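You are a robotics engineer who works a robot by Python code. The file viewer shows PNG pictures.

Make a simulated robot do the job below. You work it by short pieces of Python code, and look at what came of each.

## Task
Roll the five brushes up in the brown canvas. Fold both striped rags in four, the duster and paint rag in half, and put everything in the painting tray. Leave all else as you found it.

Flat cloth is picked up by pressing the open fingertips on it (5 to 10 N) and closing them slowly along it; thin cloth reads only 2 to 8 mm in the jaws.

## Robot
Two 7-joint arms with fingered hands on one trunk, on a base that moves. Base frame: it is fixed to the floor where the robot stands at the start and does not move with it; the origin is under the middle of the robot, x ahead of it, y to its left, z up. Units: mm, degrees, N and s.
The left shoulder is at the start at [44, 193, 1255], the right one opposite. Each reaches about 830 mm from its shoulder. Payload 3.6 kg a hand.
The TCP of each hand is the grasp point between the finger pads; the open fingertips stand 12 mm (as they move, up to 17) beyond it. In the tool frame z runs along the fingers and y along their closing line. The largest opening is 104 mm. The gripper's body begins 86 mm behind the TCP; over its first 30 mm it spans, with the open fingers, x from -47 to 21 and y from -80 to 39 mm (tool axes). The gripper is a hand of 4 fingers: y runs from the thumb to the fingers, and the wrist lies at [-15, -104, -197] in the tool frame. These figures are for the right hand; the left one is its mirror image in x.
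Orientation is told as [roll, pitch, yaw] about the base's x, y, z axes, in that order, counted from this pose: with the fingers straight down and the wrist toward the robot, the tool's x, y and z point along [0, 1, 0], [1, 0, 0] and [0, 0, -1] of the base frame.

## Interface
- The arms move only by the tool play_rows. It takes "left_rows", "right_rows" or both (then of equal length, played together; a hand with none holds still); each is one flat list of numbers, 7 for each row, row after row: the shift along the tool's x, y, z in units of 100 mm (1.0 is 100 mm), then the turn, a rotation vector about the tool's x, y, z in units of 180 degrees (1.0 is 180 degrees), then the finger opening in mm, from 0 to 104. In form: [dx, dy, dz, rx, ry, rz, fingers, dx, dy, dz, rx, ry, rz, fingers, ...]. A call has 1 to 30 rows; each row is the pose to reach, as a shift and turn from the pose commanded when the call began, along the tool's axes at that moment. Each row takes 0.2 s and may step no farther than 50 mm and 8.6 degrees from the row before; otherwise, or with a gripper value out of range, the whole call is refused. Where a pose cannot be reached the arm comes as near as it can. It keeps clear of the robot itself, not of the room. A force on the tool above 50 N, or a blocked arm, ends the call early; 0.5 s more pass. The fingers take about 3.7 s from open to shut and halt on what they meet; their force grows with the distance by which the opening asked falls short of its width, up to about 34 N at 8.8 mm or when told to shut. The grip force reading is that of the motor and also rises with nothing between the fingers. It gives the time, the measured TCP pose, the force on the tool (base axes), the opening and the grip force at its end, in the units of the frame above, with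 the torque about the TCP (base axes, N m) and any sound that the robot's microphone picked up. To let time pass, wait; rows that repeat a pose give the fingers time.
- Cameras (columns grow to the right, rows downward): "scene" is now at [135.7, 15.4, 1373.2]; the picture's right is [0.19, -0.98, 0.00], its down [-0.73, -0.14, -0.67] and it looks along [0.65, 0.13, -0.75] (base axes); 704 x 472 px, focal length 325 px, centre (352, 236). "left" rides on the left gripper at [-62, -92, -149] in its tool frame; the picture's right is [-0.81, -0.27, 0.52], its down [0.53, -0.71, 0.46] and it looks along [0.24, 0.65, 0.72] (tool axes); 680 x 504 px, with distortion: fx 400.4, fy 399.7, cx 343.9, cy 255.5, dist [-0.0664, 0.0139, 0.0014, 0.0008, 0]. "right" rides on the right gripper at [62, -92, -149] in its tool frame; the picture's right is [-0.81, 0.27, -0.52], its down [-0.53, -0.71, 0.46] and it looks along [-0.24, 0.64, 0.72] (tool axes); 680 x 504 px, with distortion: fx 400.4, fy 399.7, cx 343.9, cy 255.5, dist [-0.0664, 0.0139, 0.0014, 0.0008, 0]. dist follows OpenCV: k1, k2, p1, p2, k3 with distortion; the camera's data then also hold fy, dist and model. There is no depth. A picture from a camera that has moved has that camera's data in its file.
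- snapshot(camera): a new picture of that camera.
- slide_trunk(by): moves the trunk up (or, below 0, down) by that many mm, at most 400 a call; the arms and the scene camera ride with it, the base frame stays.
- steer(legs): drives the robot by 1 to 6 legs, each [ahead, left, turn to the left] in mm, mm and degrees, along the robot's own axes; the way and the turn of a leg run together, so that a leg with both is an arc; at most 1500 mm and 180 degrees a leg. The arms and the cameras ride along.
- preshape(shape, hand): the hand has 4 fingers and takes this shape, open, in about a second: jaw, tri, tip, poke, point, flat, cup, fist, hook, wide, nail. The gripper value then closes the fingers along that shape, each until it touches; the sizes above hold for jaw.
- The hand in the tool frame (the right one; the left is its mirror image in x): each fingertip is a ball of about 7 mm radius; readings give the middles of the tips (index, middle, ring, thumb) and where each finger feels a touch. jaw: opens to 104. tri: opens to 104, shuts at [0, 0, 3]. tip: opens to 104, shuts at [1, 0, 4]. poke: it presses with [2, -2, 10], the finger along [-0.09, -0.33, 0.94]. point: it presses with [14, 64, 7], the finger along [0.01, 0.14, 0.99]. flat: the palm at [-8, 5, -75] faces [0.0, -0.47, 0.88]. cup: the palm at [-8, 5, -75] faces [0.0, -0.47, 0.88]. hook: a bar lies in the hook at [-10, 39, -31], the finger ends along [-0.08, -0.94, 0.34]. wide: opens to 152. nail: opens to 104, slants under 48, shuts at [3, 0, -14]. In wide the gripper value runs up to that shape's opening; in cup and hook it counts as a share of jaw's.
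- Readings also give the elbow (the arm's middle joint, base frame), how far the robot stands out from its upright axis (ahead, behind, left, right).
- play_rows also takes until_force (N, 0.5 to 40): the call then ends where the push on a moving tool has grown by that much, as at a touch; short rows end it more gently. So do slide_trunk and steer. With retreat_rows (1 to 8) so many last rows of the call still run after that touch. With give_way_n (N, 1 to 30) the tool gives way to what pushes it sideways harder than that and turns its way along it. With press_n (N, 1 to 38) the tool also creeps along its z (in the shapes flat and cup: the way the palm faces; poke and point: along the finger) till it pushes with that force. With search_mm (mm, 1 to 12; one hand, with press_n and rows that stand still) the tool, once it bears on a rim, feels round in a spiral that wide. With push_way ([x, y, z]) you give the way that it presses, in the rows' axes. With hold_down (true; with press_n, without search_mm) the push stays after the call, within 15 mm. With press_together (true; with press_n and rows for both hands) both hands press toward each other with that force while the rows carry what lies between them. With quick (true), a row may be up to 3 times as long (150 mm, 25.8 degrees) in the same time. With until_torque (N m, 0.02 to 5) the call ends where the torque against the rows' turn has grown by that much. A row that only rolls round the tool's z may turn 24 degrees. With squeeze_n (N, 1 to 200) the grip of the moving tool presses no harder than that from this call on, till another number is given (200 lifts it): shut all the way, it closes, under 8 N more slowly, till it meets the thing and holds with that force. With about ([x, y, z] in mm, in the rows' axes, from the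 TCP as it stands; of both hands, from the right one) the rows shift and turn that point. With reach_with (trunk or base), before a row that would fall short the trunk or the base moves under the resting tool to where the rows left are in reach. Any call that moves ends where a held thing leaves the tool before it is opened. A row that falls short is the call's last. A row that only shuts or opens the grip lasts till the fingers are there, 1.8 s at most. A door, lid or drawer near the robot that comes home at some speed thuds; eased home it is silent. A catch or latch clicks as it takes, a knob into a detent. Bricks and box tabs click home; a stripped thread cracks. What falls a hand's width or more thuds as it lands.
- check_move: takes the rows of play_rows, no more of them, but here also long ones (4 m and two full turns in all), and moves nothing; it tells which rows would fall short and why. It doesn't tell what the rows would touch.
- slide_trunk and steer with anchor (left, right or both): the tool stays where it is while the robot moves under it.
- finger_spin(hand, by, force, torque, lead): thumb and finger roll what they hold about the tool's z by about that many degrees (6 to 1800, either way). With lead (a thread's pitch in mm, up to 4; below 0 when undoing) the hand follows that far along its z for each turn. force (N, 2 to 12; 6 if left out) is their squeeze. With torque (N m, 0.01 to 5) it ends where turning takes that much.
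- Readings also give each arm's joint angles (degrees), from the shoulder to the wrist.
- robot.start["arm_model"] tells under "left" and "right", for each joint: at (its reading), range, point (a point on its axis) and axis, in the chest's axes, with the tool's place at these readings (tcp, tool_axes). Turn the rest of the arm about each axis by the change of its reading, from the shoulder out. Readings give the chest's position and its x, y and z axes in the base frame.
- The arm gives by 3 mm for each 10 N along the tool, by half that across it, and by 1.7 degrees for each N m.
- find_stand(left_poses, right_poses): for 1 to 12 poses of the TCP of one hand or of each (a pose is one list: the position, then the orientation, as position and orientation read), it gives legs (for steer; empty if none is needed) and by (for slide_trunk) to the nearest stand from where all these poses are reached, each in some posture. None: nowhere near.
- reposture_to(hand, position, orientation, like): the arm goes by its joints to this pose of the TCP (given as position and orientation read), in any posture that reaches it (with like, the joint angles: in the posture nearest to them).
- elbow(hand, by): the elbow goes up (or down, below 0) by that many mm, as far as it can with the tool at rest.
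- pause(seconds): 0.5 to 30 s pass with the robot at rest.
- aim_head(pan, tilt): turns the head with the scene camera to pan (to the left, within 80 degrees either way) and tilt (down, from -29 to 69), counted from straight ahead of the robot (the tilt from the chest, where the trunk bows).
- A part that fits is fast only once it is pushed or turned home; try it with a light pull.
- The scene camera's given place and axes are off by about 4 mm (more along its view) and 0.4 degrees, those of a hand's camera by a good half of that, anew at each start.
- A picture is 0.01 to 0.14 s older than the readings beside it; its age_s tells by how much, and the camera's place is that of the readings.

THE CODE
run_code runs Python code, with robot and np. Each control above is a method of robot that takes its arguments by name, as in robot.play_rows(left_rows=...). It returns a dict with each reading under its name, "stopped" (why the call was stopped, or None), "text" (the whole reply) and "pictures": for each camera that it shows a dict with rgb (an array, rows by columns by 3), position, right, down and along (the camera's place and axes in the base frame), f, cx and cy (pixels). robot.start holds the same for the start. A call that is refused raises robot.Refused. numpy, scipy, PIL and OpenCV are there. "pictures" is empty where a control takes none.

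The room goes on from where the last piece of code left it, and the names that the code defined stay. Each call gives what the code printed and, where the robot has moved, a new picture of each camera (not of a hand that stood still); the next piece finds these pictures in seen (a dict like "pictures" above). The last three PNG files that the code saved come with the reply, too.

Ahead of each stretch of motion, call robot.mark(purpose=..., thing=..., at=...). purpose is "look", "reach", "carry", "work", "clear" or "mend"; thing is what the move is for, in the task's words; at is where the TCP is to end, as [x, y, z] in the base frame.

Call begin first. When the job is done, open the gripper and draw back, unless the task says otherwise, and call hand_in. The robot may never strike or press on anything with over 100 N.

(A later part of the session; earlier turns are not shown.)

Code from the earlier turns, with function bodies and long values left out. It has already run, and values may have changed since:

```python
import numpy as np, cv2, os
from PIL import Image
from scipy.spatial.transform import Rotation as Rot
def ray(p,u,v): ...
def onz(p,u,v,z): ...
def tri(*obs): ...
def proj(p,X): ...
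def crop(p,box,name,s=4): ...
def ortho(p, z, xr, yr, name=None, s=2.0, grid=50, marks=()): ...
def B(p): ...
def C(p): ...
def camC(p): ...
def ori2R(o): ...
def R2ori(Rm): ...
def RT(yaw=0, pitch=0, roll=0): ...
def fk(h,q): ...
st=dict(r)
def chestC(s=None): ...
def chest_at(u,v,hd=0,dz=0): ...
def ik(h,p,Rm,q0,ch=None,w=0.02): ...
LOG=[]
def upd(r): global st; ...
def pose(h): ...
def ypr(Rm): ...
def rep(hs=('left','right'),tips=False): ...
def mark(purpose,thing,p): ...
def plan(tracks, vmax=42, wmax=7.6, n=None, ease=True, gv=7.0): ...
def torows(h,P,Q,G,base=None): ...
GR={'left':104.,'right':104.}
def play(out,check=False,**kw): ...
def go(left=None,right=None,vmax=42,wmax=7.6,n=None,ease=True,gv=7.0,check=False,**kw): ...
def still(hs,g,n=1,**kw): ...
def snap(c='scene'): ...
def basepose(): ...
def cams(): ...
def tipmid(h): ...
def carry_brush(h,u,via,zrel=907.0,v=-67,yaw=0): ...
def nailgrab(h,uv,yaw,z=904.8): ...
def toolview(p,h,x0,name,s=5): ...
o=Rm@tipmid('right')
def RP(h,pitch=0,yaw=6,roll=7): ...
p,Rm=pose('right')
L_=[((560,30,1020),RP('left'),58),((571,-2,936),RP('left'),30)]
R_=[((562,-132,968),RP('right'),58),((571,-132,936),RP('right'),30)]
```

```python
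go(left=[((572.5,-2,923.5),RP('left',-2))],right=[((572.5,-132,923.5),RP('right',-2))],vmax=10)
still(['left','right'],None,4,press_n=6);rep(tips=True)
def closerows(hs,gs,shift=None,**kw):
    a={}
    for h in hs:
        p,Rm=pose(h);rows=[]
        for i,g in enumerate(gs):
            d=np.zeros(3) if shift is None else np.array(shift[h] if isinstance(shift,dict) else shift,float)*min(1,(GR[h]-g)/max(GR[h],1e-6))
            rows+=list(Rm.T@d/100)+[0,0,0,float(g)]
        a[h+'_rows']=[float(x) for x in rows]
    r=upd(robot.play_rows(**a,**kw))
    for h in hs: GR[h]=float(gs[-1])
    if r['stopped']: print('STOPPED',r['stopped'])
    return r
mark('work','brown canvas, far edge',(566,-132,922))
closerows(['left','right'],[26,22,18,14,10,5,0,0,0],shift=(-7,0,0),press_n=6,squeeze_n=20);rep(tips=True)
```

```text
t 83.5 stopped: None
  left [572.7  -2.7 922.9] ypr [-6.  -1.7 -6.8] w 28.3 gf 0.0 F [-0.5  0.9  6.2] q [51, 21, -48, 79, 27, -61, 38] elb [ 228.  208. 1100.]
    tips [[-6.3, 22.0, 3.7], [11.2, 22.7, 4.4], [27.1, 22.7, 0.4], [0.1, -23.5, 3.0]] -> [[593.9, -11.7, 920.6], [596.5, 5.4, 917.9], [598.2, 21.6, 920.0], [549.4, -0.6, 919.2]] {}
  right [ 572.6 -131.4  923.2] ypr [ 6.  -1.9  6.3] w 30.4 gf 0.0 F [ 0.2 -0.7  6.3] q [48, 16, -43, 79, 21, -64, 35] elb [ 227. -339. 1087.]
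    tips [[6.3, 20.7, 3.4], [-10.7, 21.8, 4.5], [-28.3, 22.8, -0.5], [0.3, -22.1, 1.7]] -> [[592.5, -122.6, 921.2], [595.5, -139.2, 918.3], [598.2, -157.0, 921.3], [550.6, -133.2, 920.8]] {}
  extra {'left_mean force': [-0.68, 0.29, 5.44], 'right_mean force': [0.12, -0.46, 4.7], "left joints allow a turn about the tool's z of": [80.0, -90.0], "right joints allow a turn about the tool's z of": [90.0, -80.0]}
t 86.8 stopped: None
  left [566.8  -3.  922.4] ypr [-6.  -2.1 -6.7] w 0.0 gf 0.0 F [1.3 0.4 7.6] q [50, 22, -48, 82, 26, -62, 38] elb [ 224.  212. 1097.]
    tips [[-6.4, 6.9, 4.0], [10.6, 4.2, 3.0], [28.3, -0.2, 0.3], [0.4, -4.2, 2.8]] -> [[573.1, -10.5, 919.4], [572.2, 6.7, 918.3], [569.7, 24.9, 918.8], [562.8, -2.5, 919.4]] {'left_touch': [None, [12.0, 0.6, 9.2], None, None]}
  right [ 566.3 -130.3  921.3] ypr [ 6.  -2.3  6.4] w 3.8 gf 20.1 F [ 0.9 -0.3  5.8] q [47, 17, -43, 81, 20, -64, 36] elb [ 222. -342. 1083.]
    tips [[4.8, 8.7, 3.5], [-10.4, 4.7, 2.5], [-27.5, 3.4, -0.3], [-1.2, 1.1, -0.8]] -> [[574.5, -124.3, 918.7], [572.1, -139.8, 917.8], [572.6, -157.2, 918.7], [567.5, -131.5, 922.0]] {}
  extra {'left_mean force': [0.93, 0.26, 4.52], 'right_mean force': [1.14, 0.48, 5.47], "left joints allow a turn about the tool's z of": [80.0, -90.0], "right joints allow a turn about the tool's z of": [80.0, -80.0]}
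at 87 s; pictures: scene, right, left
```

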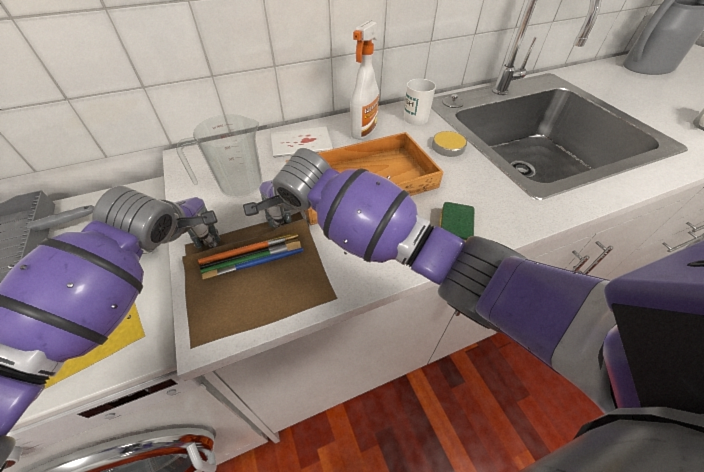

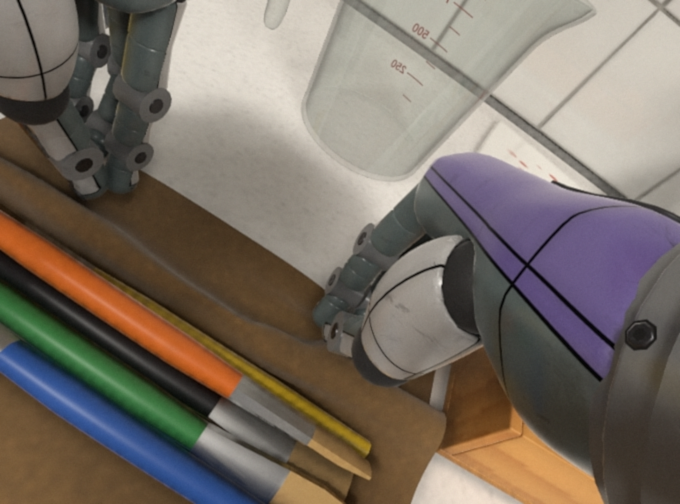

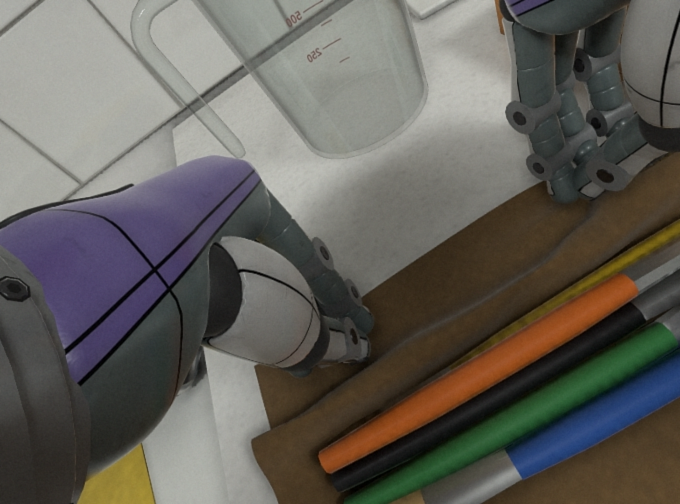

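```python
P=cams()
crop(P['left'],(440,60,680,280),'c1.png',5)
crop(P['right'],(0,60,240,280),'c2.png',5)
crop(P['right'],(260,240,480,480),'c3.png',4)
print(LOG[-1])
```

```text
{'stopped': None, 'text': "clock: 86.8\nleft_position: [540.9, 169.5, 922.4]\nleft_orientation: [-6.7, -2.1, 11.7]\nleft_force: [1.1, 0.8, 7.6]\nleft_mean force: [0.93, 0.26, 4.52]\nleft_moment: [0.1, 0.01, 0.0]\nleft_gripper_width: 0.0\nleft_grip_force: 0.0\nleft_shape: jaw\nleft_fingertips: [[-6.4, 6.9, 4.0], [10.6, 4.2, 3.0], [28.3, -0.2, 0.3], [0.4, -4.2, 2.8]]\nleft_touch: [-, [12.0, 0.6, 9.2], -, -]\nleft_joint angles: [49.6, 22.0, -48.0, 81.5, 25.6, -61.5, 38.5]\nleft_elbow: [149.0, 270.0, 1097.0]\nright_position: [579.1, 48.0, 921.3]\nright_orientation: [6.4, -2.3, 23.7]\nright_force: [0.9, 0.0, 5.8]\nright_mean force: [1.14, 0.48, 5.47]\nright_moment: [-0.02, -0.01, 0.03]\nright_gripper_width: 3.8\nright_grip_force: 20.1\nright_shape: jaw\nright_fingertips: [[4.8, 8.7, 3.5], [-10.4, 4.7, 2.5], [-27.5, 3.4, -0.3], [-1.2, 1.1, -0.8]]\nright_joint angles: [47.0, 16.9, -43.3, 80.8, 20.3, -63.9, 36.3]\nright_elbow: [315.0, -258.0, 1083.0]\nleft joints allow a turn about the tool's z of: [80.0, -90.0]\nright joints allow a turn about the tool's z of: [80.0, -80.0]\ntrunk travel left (down, up): [-530.0, 6.0]\nrobot x, y, heading: [28.6, -72.8, 17.7]\nstands out: [610.0, 260.0, 370.0, 340.0]\nchest position: [17.4, -76.2, 1310.9]\nchest axes: [[0.9415, 0.3043, -0.1451], [-0.3076, 0.9515, 0.0], [0.1381, 0.0447, 0.9894]]\nhead pan, tilt: [-22.1, 49.9]", 'clock': 86.8, 'left_position': [540.9, 169.5, 922.4], 'left_orientation': [-6.7, -2.1, 11.7], 'left_force': [1.1, 0.8, 7.6], 'left_mean force': [0.93, 0.26, 4.52], 'left_moment': [0.1, 0.01, 0.0], 'left_gripper_width': 0.0, 'left_grip_force': 0.0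, 'left_shape': 'jaw', 'left_fingertips': [[-6.4, 6.9, 4.0], [10.6, 4.2, 3.0], [28.3, -0.2, 0.3], [0.4, -4.2, 2.8]], 'left_touch': [None, [12.0, 0.6, 9.2], None, None], 'left_joint angles': [49.6, 22.0, -48.0, 81.5, 25.6, -61.5, 38.5], 'left_elbow': [149.0, 270.0, 1097.0], 'right_position': [579.1, 48.0, 921.3], 'right_orientation': [6.4, -2.3, 23.7], 'right_force': [0.9, 0.0, 5.8], 'right_mean force': [1.14, 0.48, 5.47], 'right_moment': [-0.02, -0.01, 0.03], 'right_gripper_width': 3.8, 'right_grip_force': 20.1, 'right_shape': 'jaw', 'right_fingertips': [[4.8, 8.7, 3.5], [-10.4, 4.7, 2.5], [-27.5, 3.4, -0.3], [-1.2, 1.1, -0.8]], 'right_joint angles': [47.0, 16.9, -43.3, 80.8, 20.3, -63.9, 36.3], 'right_elbow': [315.0, -258.0, 1083.0], "left joints allow a turn about the tool's z of": [80.0, -90.0], "right joints allow a turn about the tool's z of": [80.0, -80.0], 'trunk travel left (down, up)': [-530.0, 6.0], 'robot x, y, heading': [28.6, -72.8, 17.7], 'stands out': [610.0, 260.0, 370.0, 340.0], 'chest position': [17.4, -76.2, 1310.9], 'chest axes': [[0.9415, 0.3043, -0.1451], [-0.3076, 0.9515, 0.0], [0.1381, 0.0447, 0.9894]], 'head pan, tilt': [-22.1, 49.9]}
at 87 s; pictures: c1.png, c2.png, c3.png
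```

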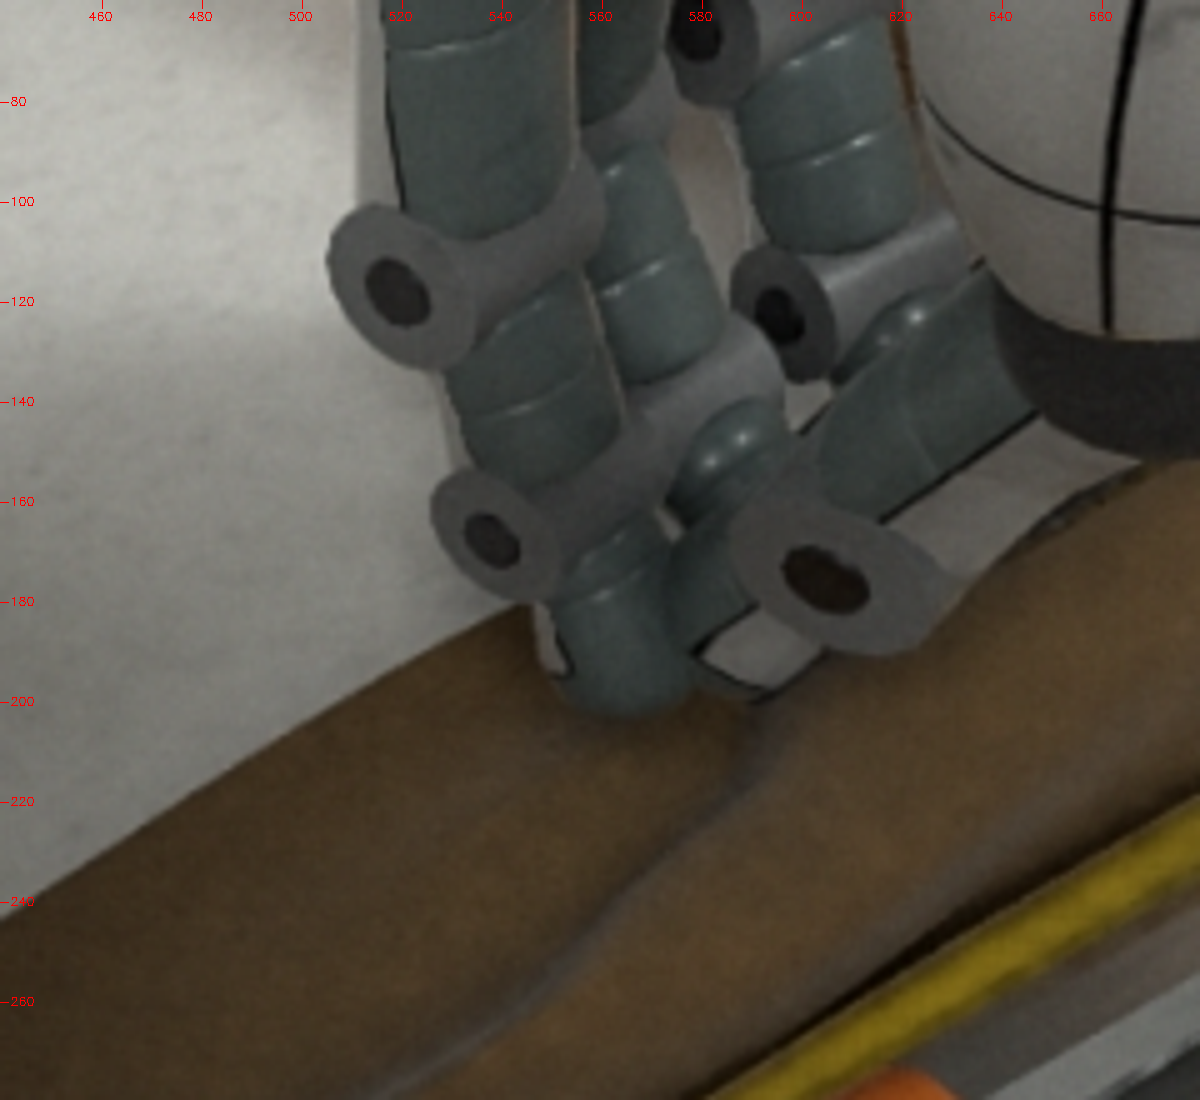

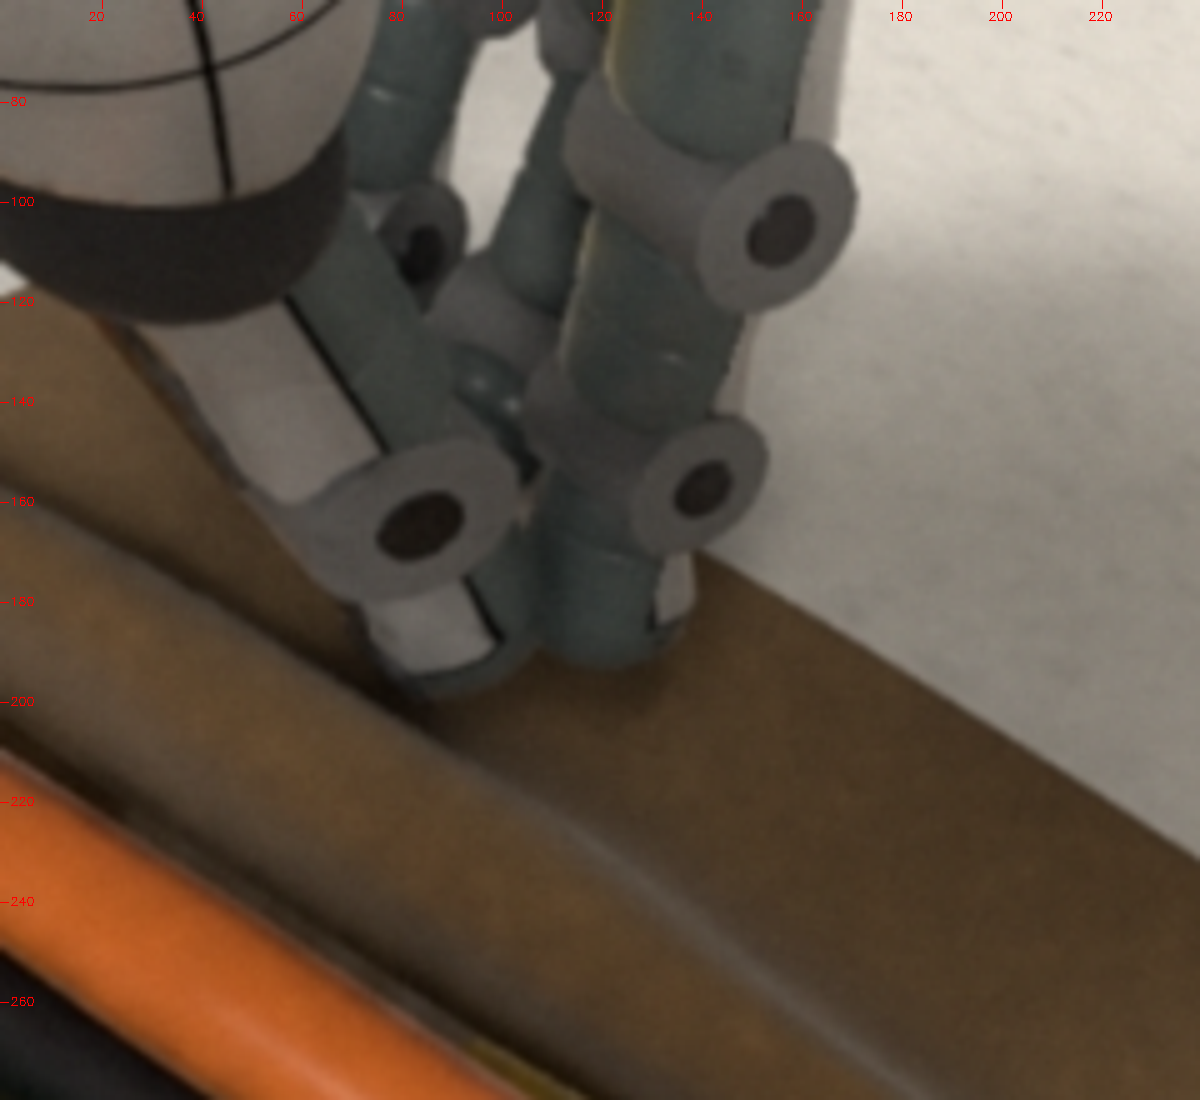

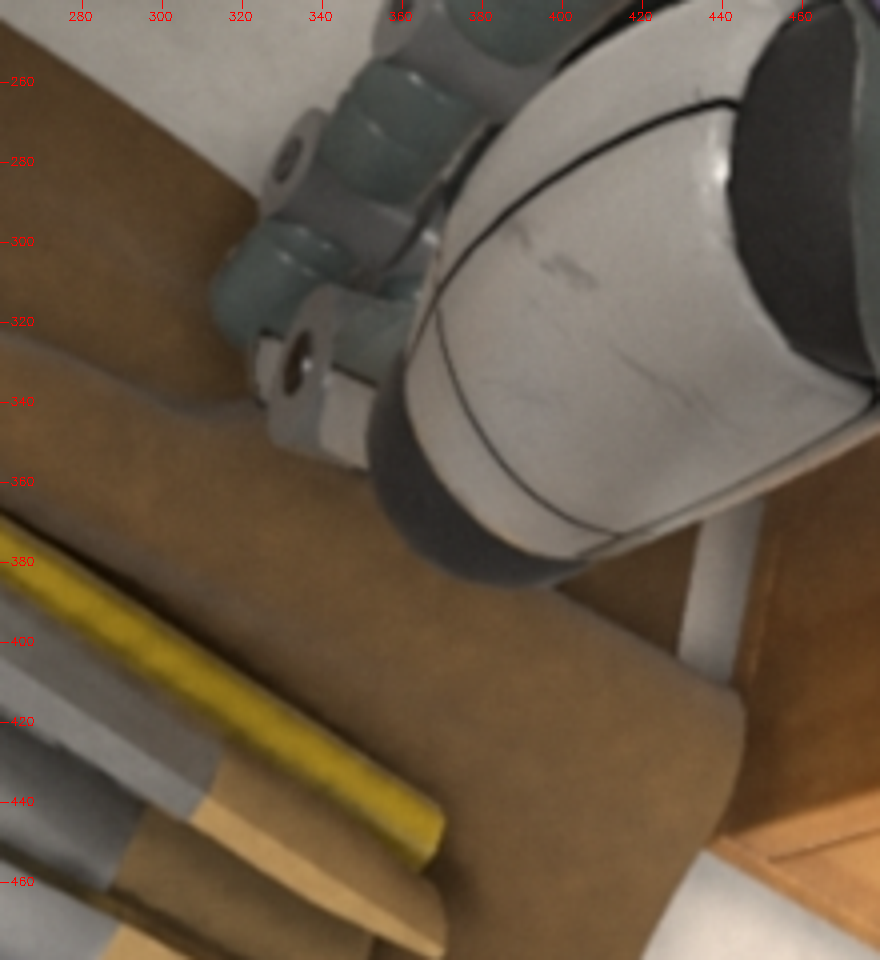

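```python
def cop(h,L=None):
    L=L or LOG[-1];F=C(L[h+'_force']);M=C(L[h+'_moment'])*1000
    # r x F = M with r_z=-11
    rz=-11;rv=(M[0]+rz*F[1])/F[2];ru=(rz*F[0]-M[1])/F[2];return round(ru,1),round(rv,1),round(F[2],1)
for L in LOG[-3:]:
    print(L['clock'],[(h,L[h+'_moment'],L[h+'_force'],cop(h,L) if abs(L[h+'_force'][2])>1 else None,L.get(h+'_touch')) for h in('left','right')])
print(LOG[-2]['text'])
```

```text
82.3 [('left', [0.03, 0.03, 0.02], [0.0, -0.2, 0.5], None, None), ('right', [-0.02, 0.07, 0.01], [0.1, 0.1, 1.4], (np.float64(-53.0), np.float64(1.1), np.float64(1.4)), None)]
83.5 [('left', [0.0, 0.17, -0.02], [-0.8, 0.7, 6.2], (np.float64(-25.1), np.float64(6.7), np.float64(6.2)), None), ('right', [-0.07, 0.15, 0.04], [0.4, -0.6, 6.3], (np.float64(-26.4), np.float64(-2.1), np.float64(6.3)), None)]
86.8 [('left', [0.1, 0.01, 0.0], [1.1, 0.8, 7.6], (np.float64(0.9), np.float64(12.3), np.float64(7.6)), [None, [12.0, 0.6, 9.2], None, None]), ('right', [-0.02, -0.01, 0.03], [0.9, 0.0, 5.8], (np.float64(-1.0), np.float64(-3.3), np.float64(5.8)), None)]
clock: 83.5
left_position: [546.4, 171.5, 922.9]
left_orientation: [-6.8, -1.7, 11.7]
left_force: [-0.8, 0.7, 6.2]
left_mean force: [-0.68, 0.29, 5.44]
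left_moment: [0.0, 0.17, -0.02]
left_gripper_width: 28.3
left_grip_force: 0.0
left_shape: jaw
left_fingertips: [[-6.3, 22.0, 3.7], [11.2, 22.7, 4.4], [27.1, 22.7, 0.4], [0.1, -23.5, 3.0]]
left_joint angles: [50.7, 21.3, -48.1, 79.4, 26.6, -61.1, 37.5]
left_elbow: [154.1, 268.0, 1100.0]
right_position: [585.4, 48.9, 923.2]
right_orientation: [6.3, -1.9, 23.7]
right_force: [0.4, -0.6, 6.3]
right_mean force: [0.12, -0.46, 4.7]
right_moment: [-0.07, 0.15, 0.04]
right_gripper_width: 30.4
right_grip_force: 0.0
right_shape: jaw
right_fingertips: [[6.3, 20.7, 3.4], [-10.7, 21.8, 4.5], [-28.3, 22.8, -0.5], [0.3, -22.1, 1.7]]
right_joint angles: [48.3, 16.4, -43.2, 78.9, 21.2, -63.8, 35.4]
right_elbow: [319.0, -254.0, 1087.0]
left joints allow a turn about the tool's z of: [80.0, -90.0]
right joints allow a turn about the tool's z of: [90.0, -80.0]
trunk travel left (down, up): [-530.0, 6.0]
robot x, y, heading: [28.6, -72.8, 17.7]
stands out: [630.0, 260.0, 360.0, 340.0]
chest position: [17.2, -76.3, 1310.8]
chest axes: [[0.9414, 0.3043, -0.1454], [-0.3076, 0.9515, 0.0], [0.1384, 0.0448, 0.9894]]
head pan, tilt: [-22.1, 49.9]
at 87 s; pictures: none, as the robot has not moved
```

```python
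mark('mend','brown canvas, far edge',(575,-132,923))
pl,_=pose('left');pr,_=pose('right')
go(left=[((575,-2,pl[2]),RP('left',-2,6,6),30)],right=[((575,-132,pr[2]),RP('right',-2,6,6),30)],n=6,ease=False,press_n=4)
rep(tips=True);print(cop('left'),cop('right'))
```

```text
t 88.8 stopped: None
  left [573.9  -2.8 921.9] ypr [-6.  -2.2 -5.9] w 40.2 gf 14.1 F [ 0.1 -0.7  5.6] q [51, 21, -48, 79, 25, -61, 38] elb [ 229.  207. 1100.]
    tips [[-6.3, 22.0, 3.5], [11.3, 31.1, 3.1], [27.8, 21.8, 0.4], [-1.5, -28.8, 1.9]] -> [[595.2, -11.7, 919.9], [606.1, 4.8, 918.9], [598.6, 22.3, 919.5], [545.2, -1.5, 919.1]] {'left_touch': [None, [14.7, 30.5, 11.7], None, [4.2, -29.9, 9.3]]}
  right [ 574.8 -132.4  923.3] ypr [ 6.  -1.9  5.9] w 38.8 gf 18.5 F [-0.1  0.8  5.1] q [48, 16, -43, 78, 21, -64, 35] elb [ 228. -337. 1088.]
    tips [[5.6, 20.5, 3.9], [-10.7, 31.4, 3.7], [-26.6, 22.7, 0.1], [1.3, -27.9, 2.5]] -> [[594.6, -124.3, 920.7], [607.2, -139.3, 919.6], [600.2, -156.3, 921.2], [546.9, -133.8, 920.0]] {'right_touch': [None, [-14.8, 30.0, 12.4], None, [-6.1, -29.7, 11.8]]}
  extra {"left joints allow a turn about the tool's z of": [80.0, -80.0], "right joints allow a turn about the tool's z of": [90.0, -80.0]}
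(np.float64(-22.9), np.float64(6.7), np.float64(5.6)) (np.float64(-9.0), np.float64(-11.1), np.float64(5.1))
at 89 s; pictures: scene, right, left
```

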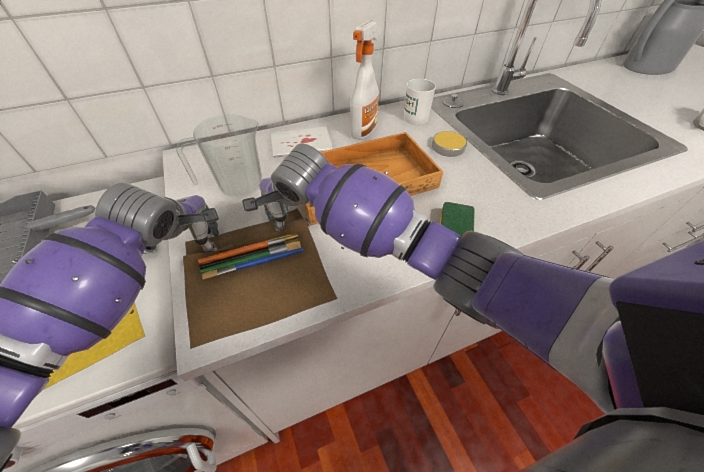

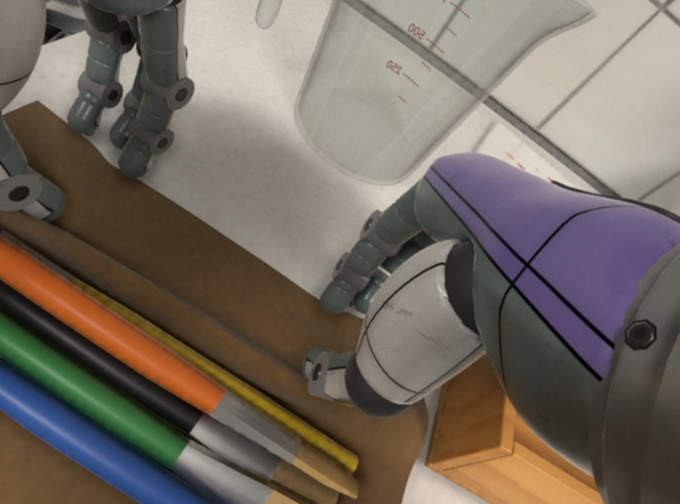

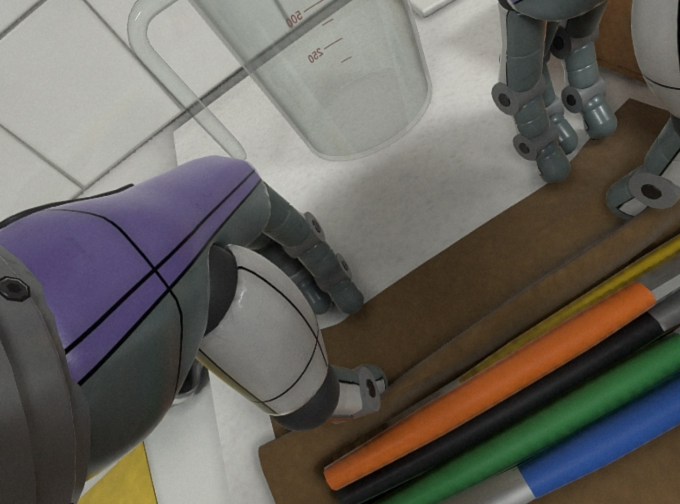

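```python
mark('work','brown canvas, far edge',(575,-132,923))
pl,_=pose('left');pr,_=pose('right')
go(left=[(pl,RP('left',-6,6,6),16)],right=[(pr,RP('right',-6,6,6),16)],n=4,ease=False,press_n=6)
rep(tips=True);print(cop('left'),cop('right'))
```

```text
t 90.4 stopped: None
  left [573.1  -1.5 919.6] ypr [-6.1 -5.6 -5.2] w 14.7 gf 9.7 F [ 0.3 -0.2  0.9] q [48, 22, -48, 82, 21, -59, 40] elb [ 219.  212. 1093.]
    tips [[-4.5, 10.0, 2.2], [10.9, 9.6, 1.1], [27.3, 12.5, -0.3], [-1.0, 1.7, -2.4]] -> [[582.6, -7.2, 918.8], [583.9, 8.2, 918.5], [588.5, 24.2, 918.7], [574.4, -2.4, 922.2]] {}
  right [ 574.5 -132.8  920.9] ypr [ 6.1 -5.8  5.5] w 15.4 gf 7.9 F [ 1.3 -0.1  2.8] q [46, 17, -43, 81, 17, -61, 37] elb [ 217. -342. 1080.]
    tips [[5.8, 10.4, 2.0], [-10.5, 15.5, 2.0], [-27.5, 11.9, 0.3], [1.2, -2.0, -0.8]] -> [[584.3, -125.7, 920.5], [591.3, -141.3, 919.5], [589.5, -158.7, 919.2], [572.3, -131.9, 921.6]] {'right_touch': [None, [-14.7, 11.3, 10.1], None, None]}
  extra {"left joints allow a turn about the tool's z of": [80.0, -80.0], "right joints allow a turn about the tool's z of": [80.0, -80.0]}
(np.float64(-24.7), np.float64(44.2), np.float64(0.9)) (np.float64(6.1), np.float64(0.6), np.float64(2.8))
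at 91 s; pictures: scene, right, left
```

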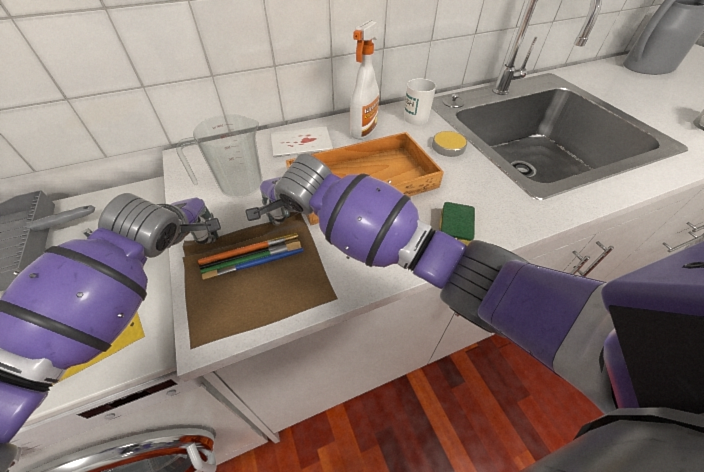

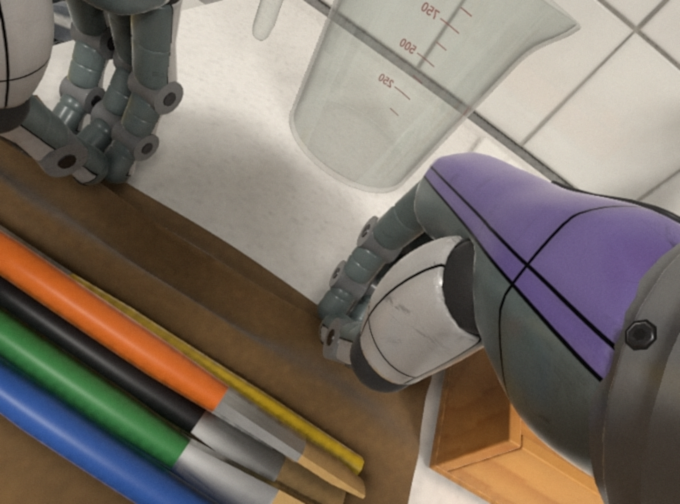

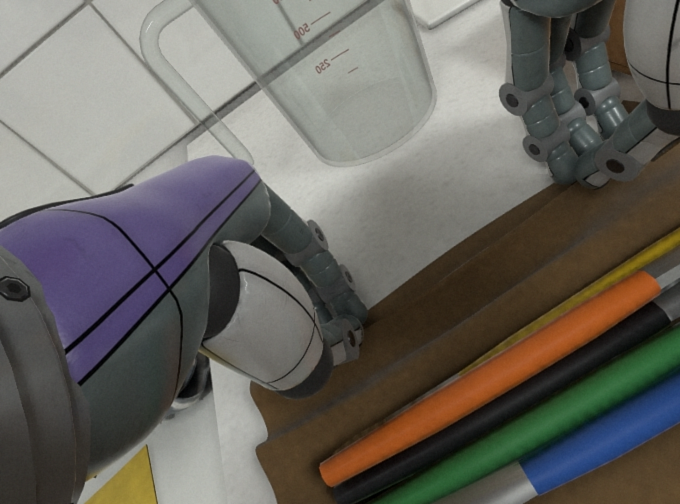

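```python
P=cams()
crop(P['left'],(460,100,680,280),'c1.png',6)
crop(P['right'],(0,90,220,270),'c2.png',6)
a=Image.fromarray(P['right']['rgb']).crop((260,250,460,430)).resize((800,720),Image.BICUBIC);b=Image.fromarray(P['left']['rgb']).crop((230,260,430,440)).resize((800,720),Image.BICUBIC)
Image.fromarray(np.clip(np.hstack([np.array(b),np.array(a)])*1.5,0,255).astype(np.uint8)).save('c3.png')
```

```text
at 91 s; pictures: c1.png, c2.png, c3.png
```

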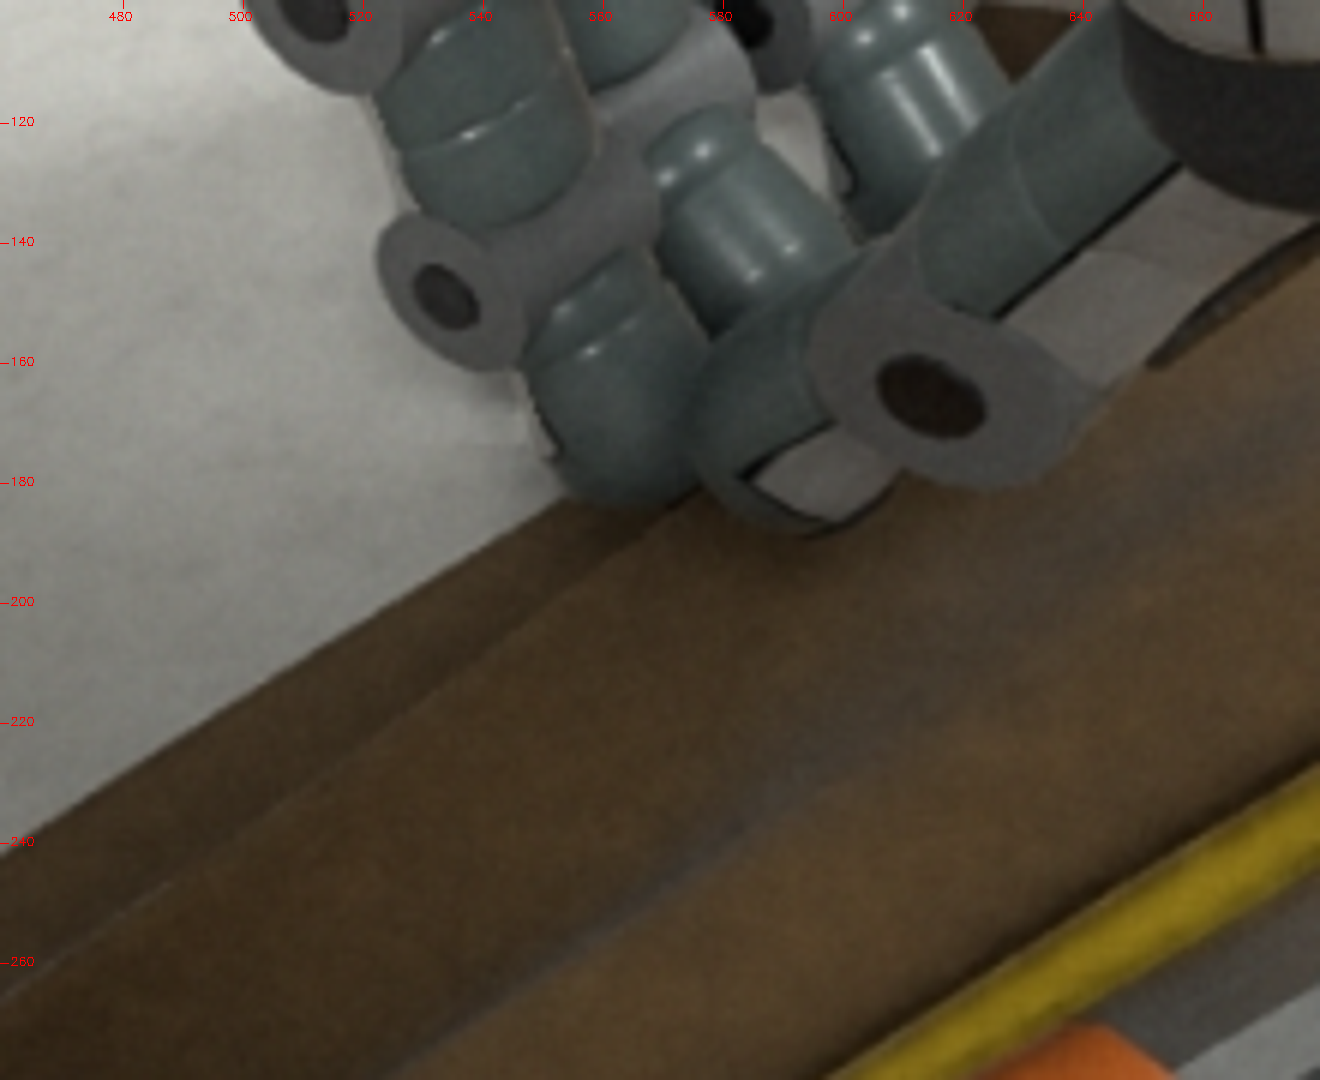

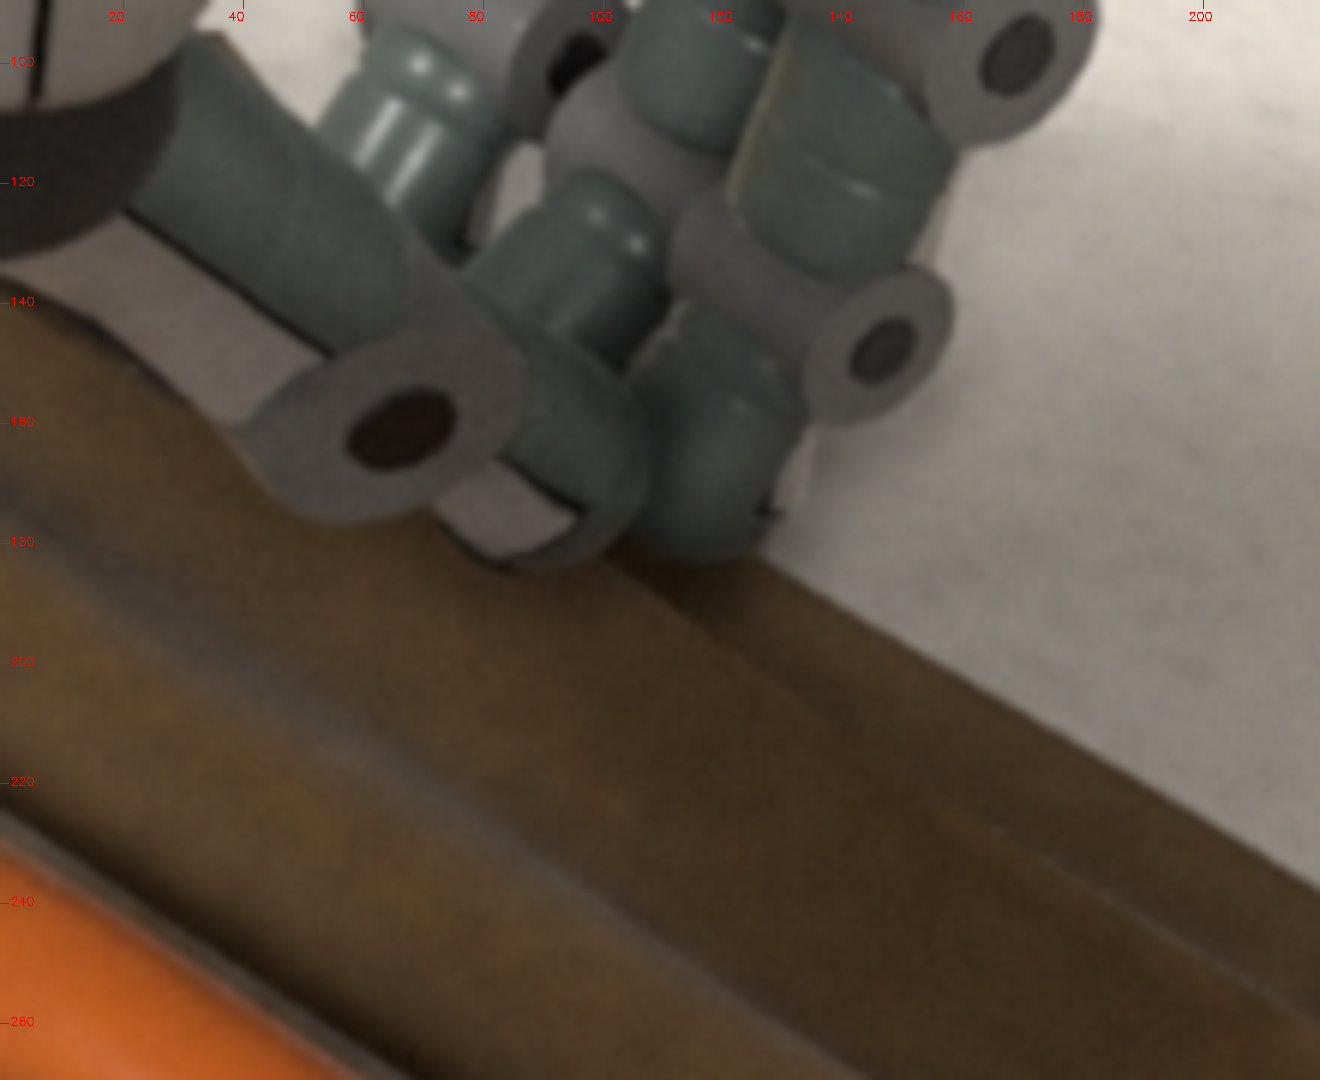

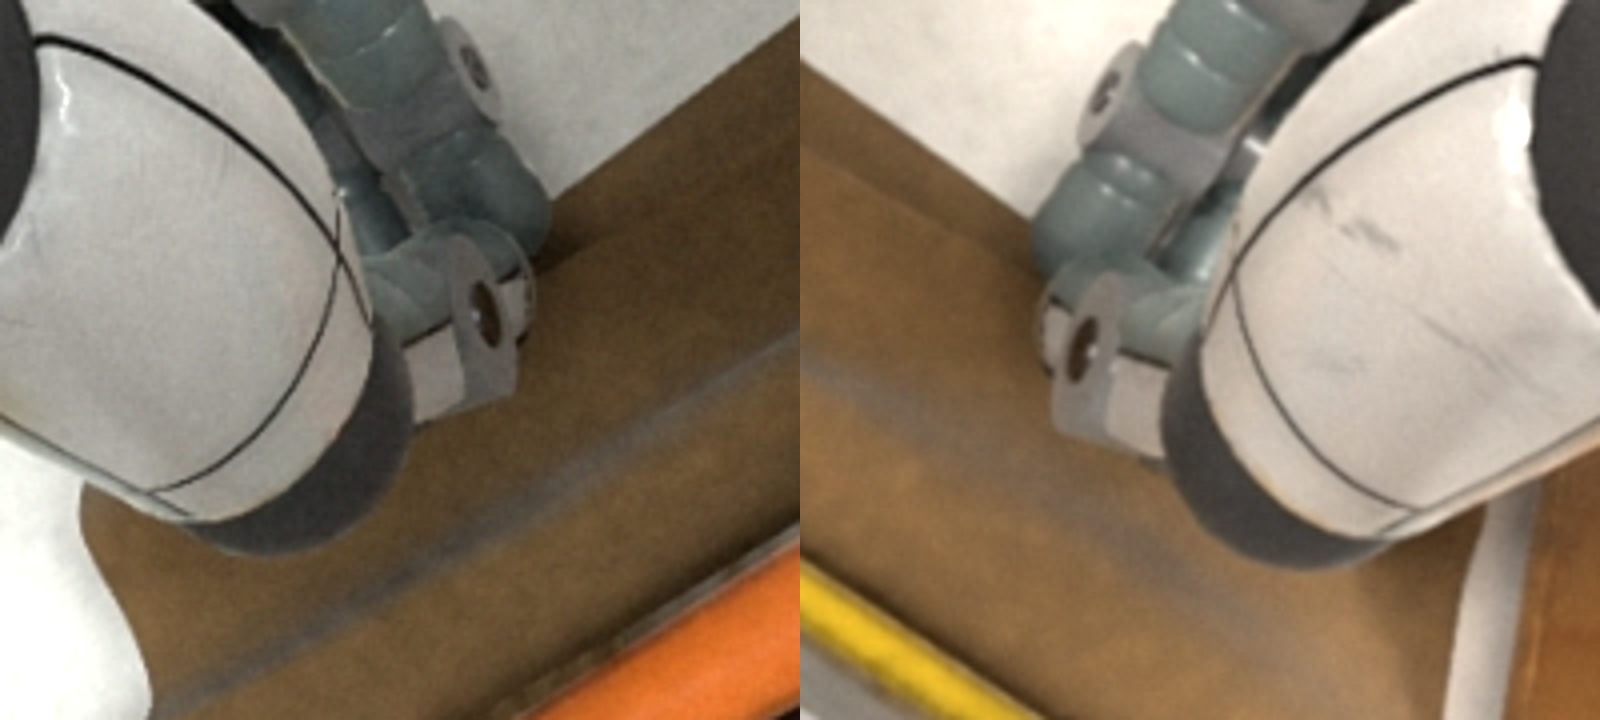

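```python
mark('mend','brown canvas, far edge',(563,-132,945))
go(left=[((570,-2,936),RP('left',-2,8,3),26),((565,-2,945),RP('left',4,9,3),36)],right=[((570,-132,936),RP('right',-2,8,3),26),((565,-132,945),RP('right',4,9,3),36)],vmax=12)
rep(tips=True)
ortho(snap('right'),911,(470,650),(-220,90),'o1.png',s=4,grid=20)
ortho(snap('left'),911,(470,650),(-220,90),'o2.png',s=4,grid=20)
```

```text
t 92.3 stopped: None
  left [565.6  -2.4 945.2] ypr [-8.7  3.8 -3.8] w 34.6 gf 0.1 F [-0.1  0.3 -0.1] q [55, 20, -48, 80, 31, -70, 33] elb [ 244.  205. 1116.]
    tips [[-5.8, 24.9, 4.2], [11.4, 24.5, 3.8], [27.8, 25.9, 0.8], [-0.1, -26.7, 3.5]] -> [[588.9, -12.1, 939.8], [591.1, 5.0, 939.0], [595.1, 21.1, 940.8], [538.9, 1.4, 943.5]] {}
  right [ 565.3 -131.6  943.9] ypr [9.1 3.8 3.6] w 34.6 gf 0.0 F [-0.1 -0.1  0.1] q [52, 16, -44, 78, 26, -72, 31] elb [ 243. -334. 1103.]
    tips [[5.8, 25.4, 4.3], [-10.9, 24.7, 4.3], [-27.4, 24.1, -0.1], [0.5, -25.9, 3.3]] -> [[589.1, -121.6, 938.3], [590.9, -138.2, 937.3], [593.2, -154.8, 940.7], [539.4, -135.0, 942.4]] {}
  extra {"left joints allow a turn about the tool's z of": [70.0, -70.0], "right joints allow a turn about the tool's z of": [70.0, -70.0]}
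at 92 s; pictures: scene, right, left, o1.png, o2.png
```

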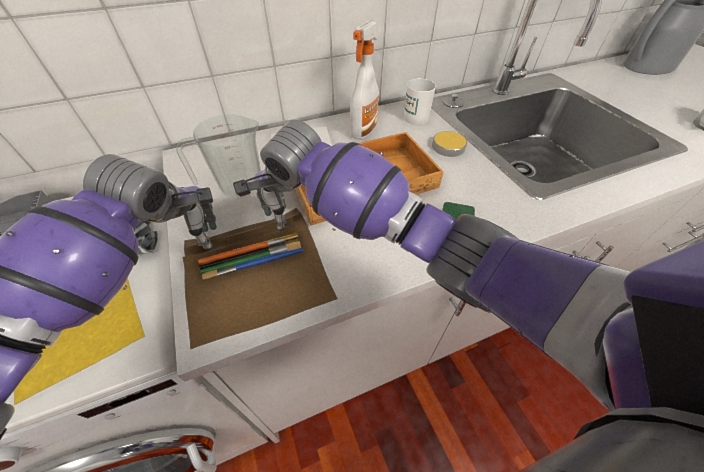

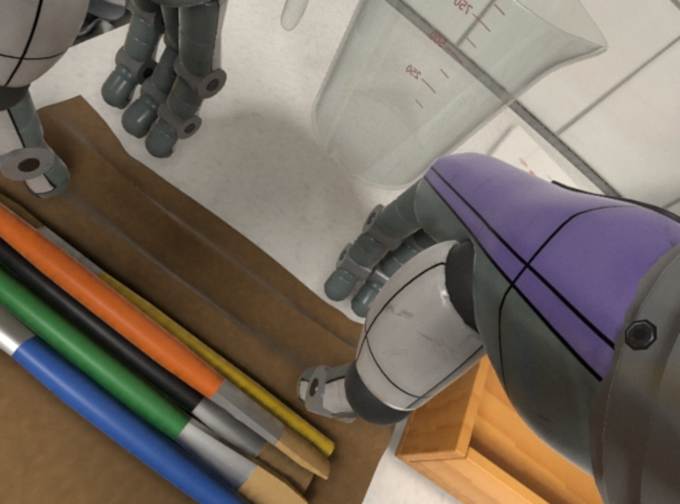

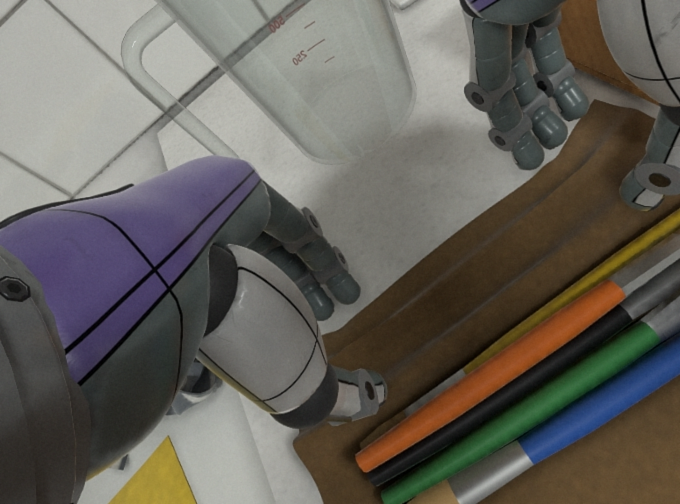

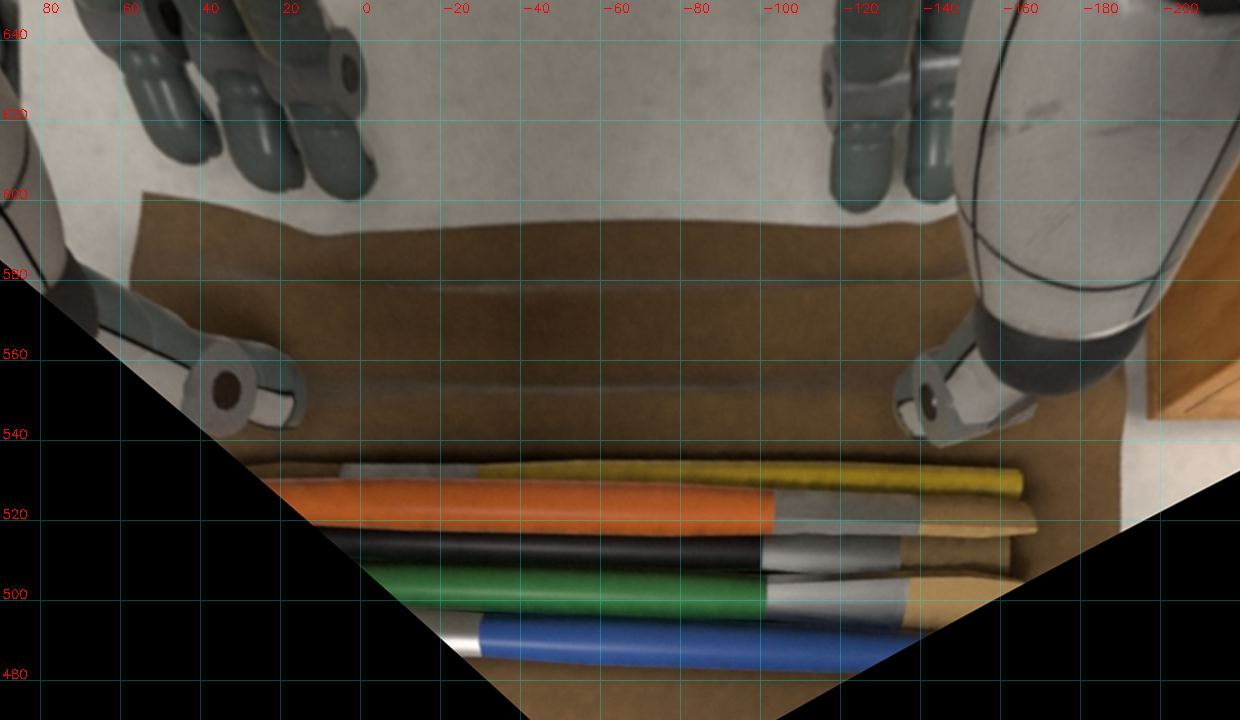

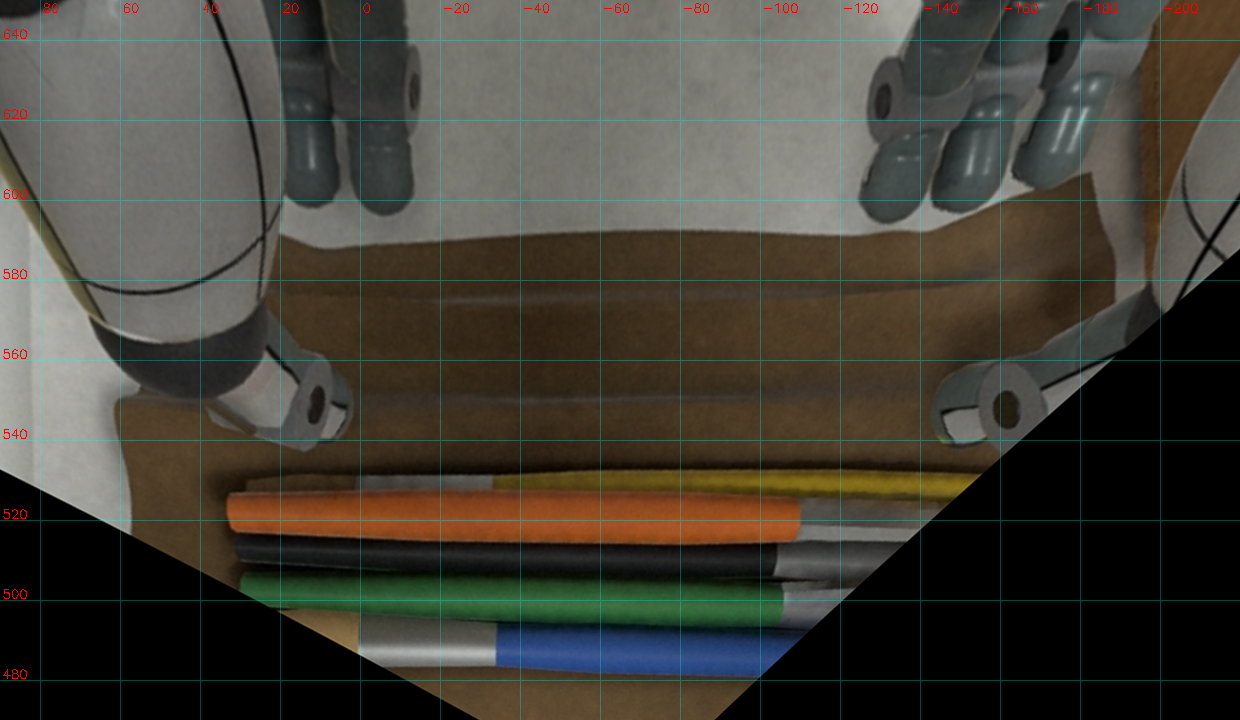

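```python
mark('reach','brown canvas, far edge',(566,-132,923))
go(left=[((566,-2,923),RP('left',-0.5,9,3),28)],right=[((566.5,-132,923),RP('right',-0.5,9,3),28)],vmax=10)
still(['left','right'],None,4,press_n=9);rep(tips=True);print(cop('left'),cop('right'))
```

```text
t 94.7 stopped: None
  left [566.6  -2.5 922.3] ypr [-9.2 -0.4 -3. ] w 28.0 gf 0.1 F [-0.4  1.4 12. ] q [52, 21, -49, 80, 26, -64, 34] elb [ 232.  206. 1103.]
    tips [[-6.3, 20.5, 4.1], [10.8, 19.7, 4.1], [28.1, 22.4, -0.1], [-0.5, -22.0, 3.0]] -> [[585.8, -12.2, 918.7], [587.7, 4.8, 917.8], [593.2, 21.7, 921.1], [544.8, 0.4, 919.2]] {'left_touch': [None, None, None, [-3.3, -25.3, 11.8]]}
  right [ 566.3 -131.7  922.6] ypr [ 9.1 -0.7  2.8] w 28.0 gf 0.0 F [ 0.3 -1.9 12. ] q [49, 16, -44, 79, 21, -66, 32] elb [ 229. -337. 1090.]
    tips [[5.8, 20.5, 4.6], [-10.6, 20.1, 3.4], [-26.6, 21.0, -0.3], [-0.7, -21.1, 2.5]] -> [[585.6, -122.5, 918.5], [587.8, -138.8, 918.9], [591.2, -154.6, 921.9], [545.6, -135.6, 919.8]] {}
  extra {'left_mean force': [-0.38, 0.74, 8.83], 'right_mean force': [0.74, -0.7, 7.87], "left joints allow a turn about the tool's z of": [80.0, -70.0], "right joints allow a turn about the tool's z of": [70.0, -80.0]}
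(np.float64(-15.8), np.float64(3.0), np.float64(12.0)) (np.float64(-7.6), np.float64(-2.0), np.float64(12.0))
at 95 s; pictures: scene, right, left
```

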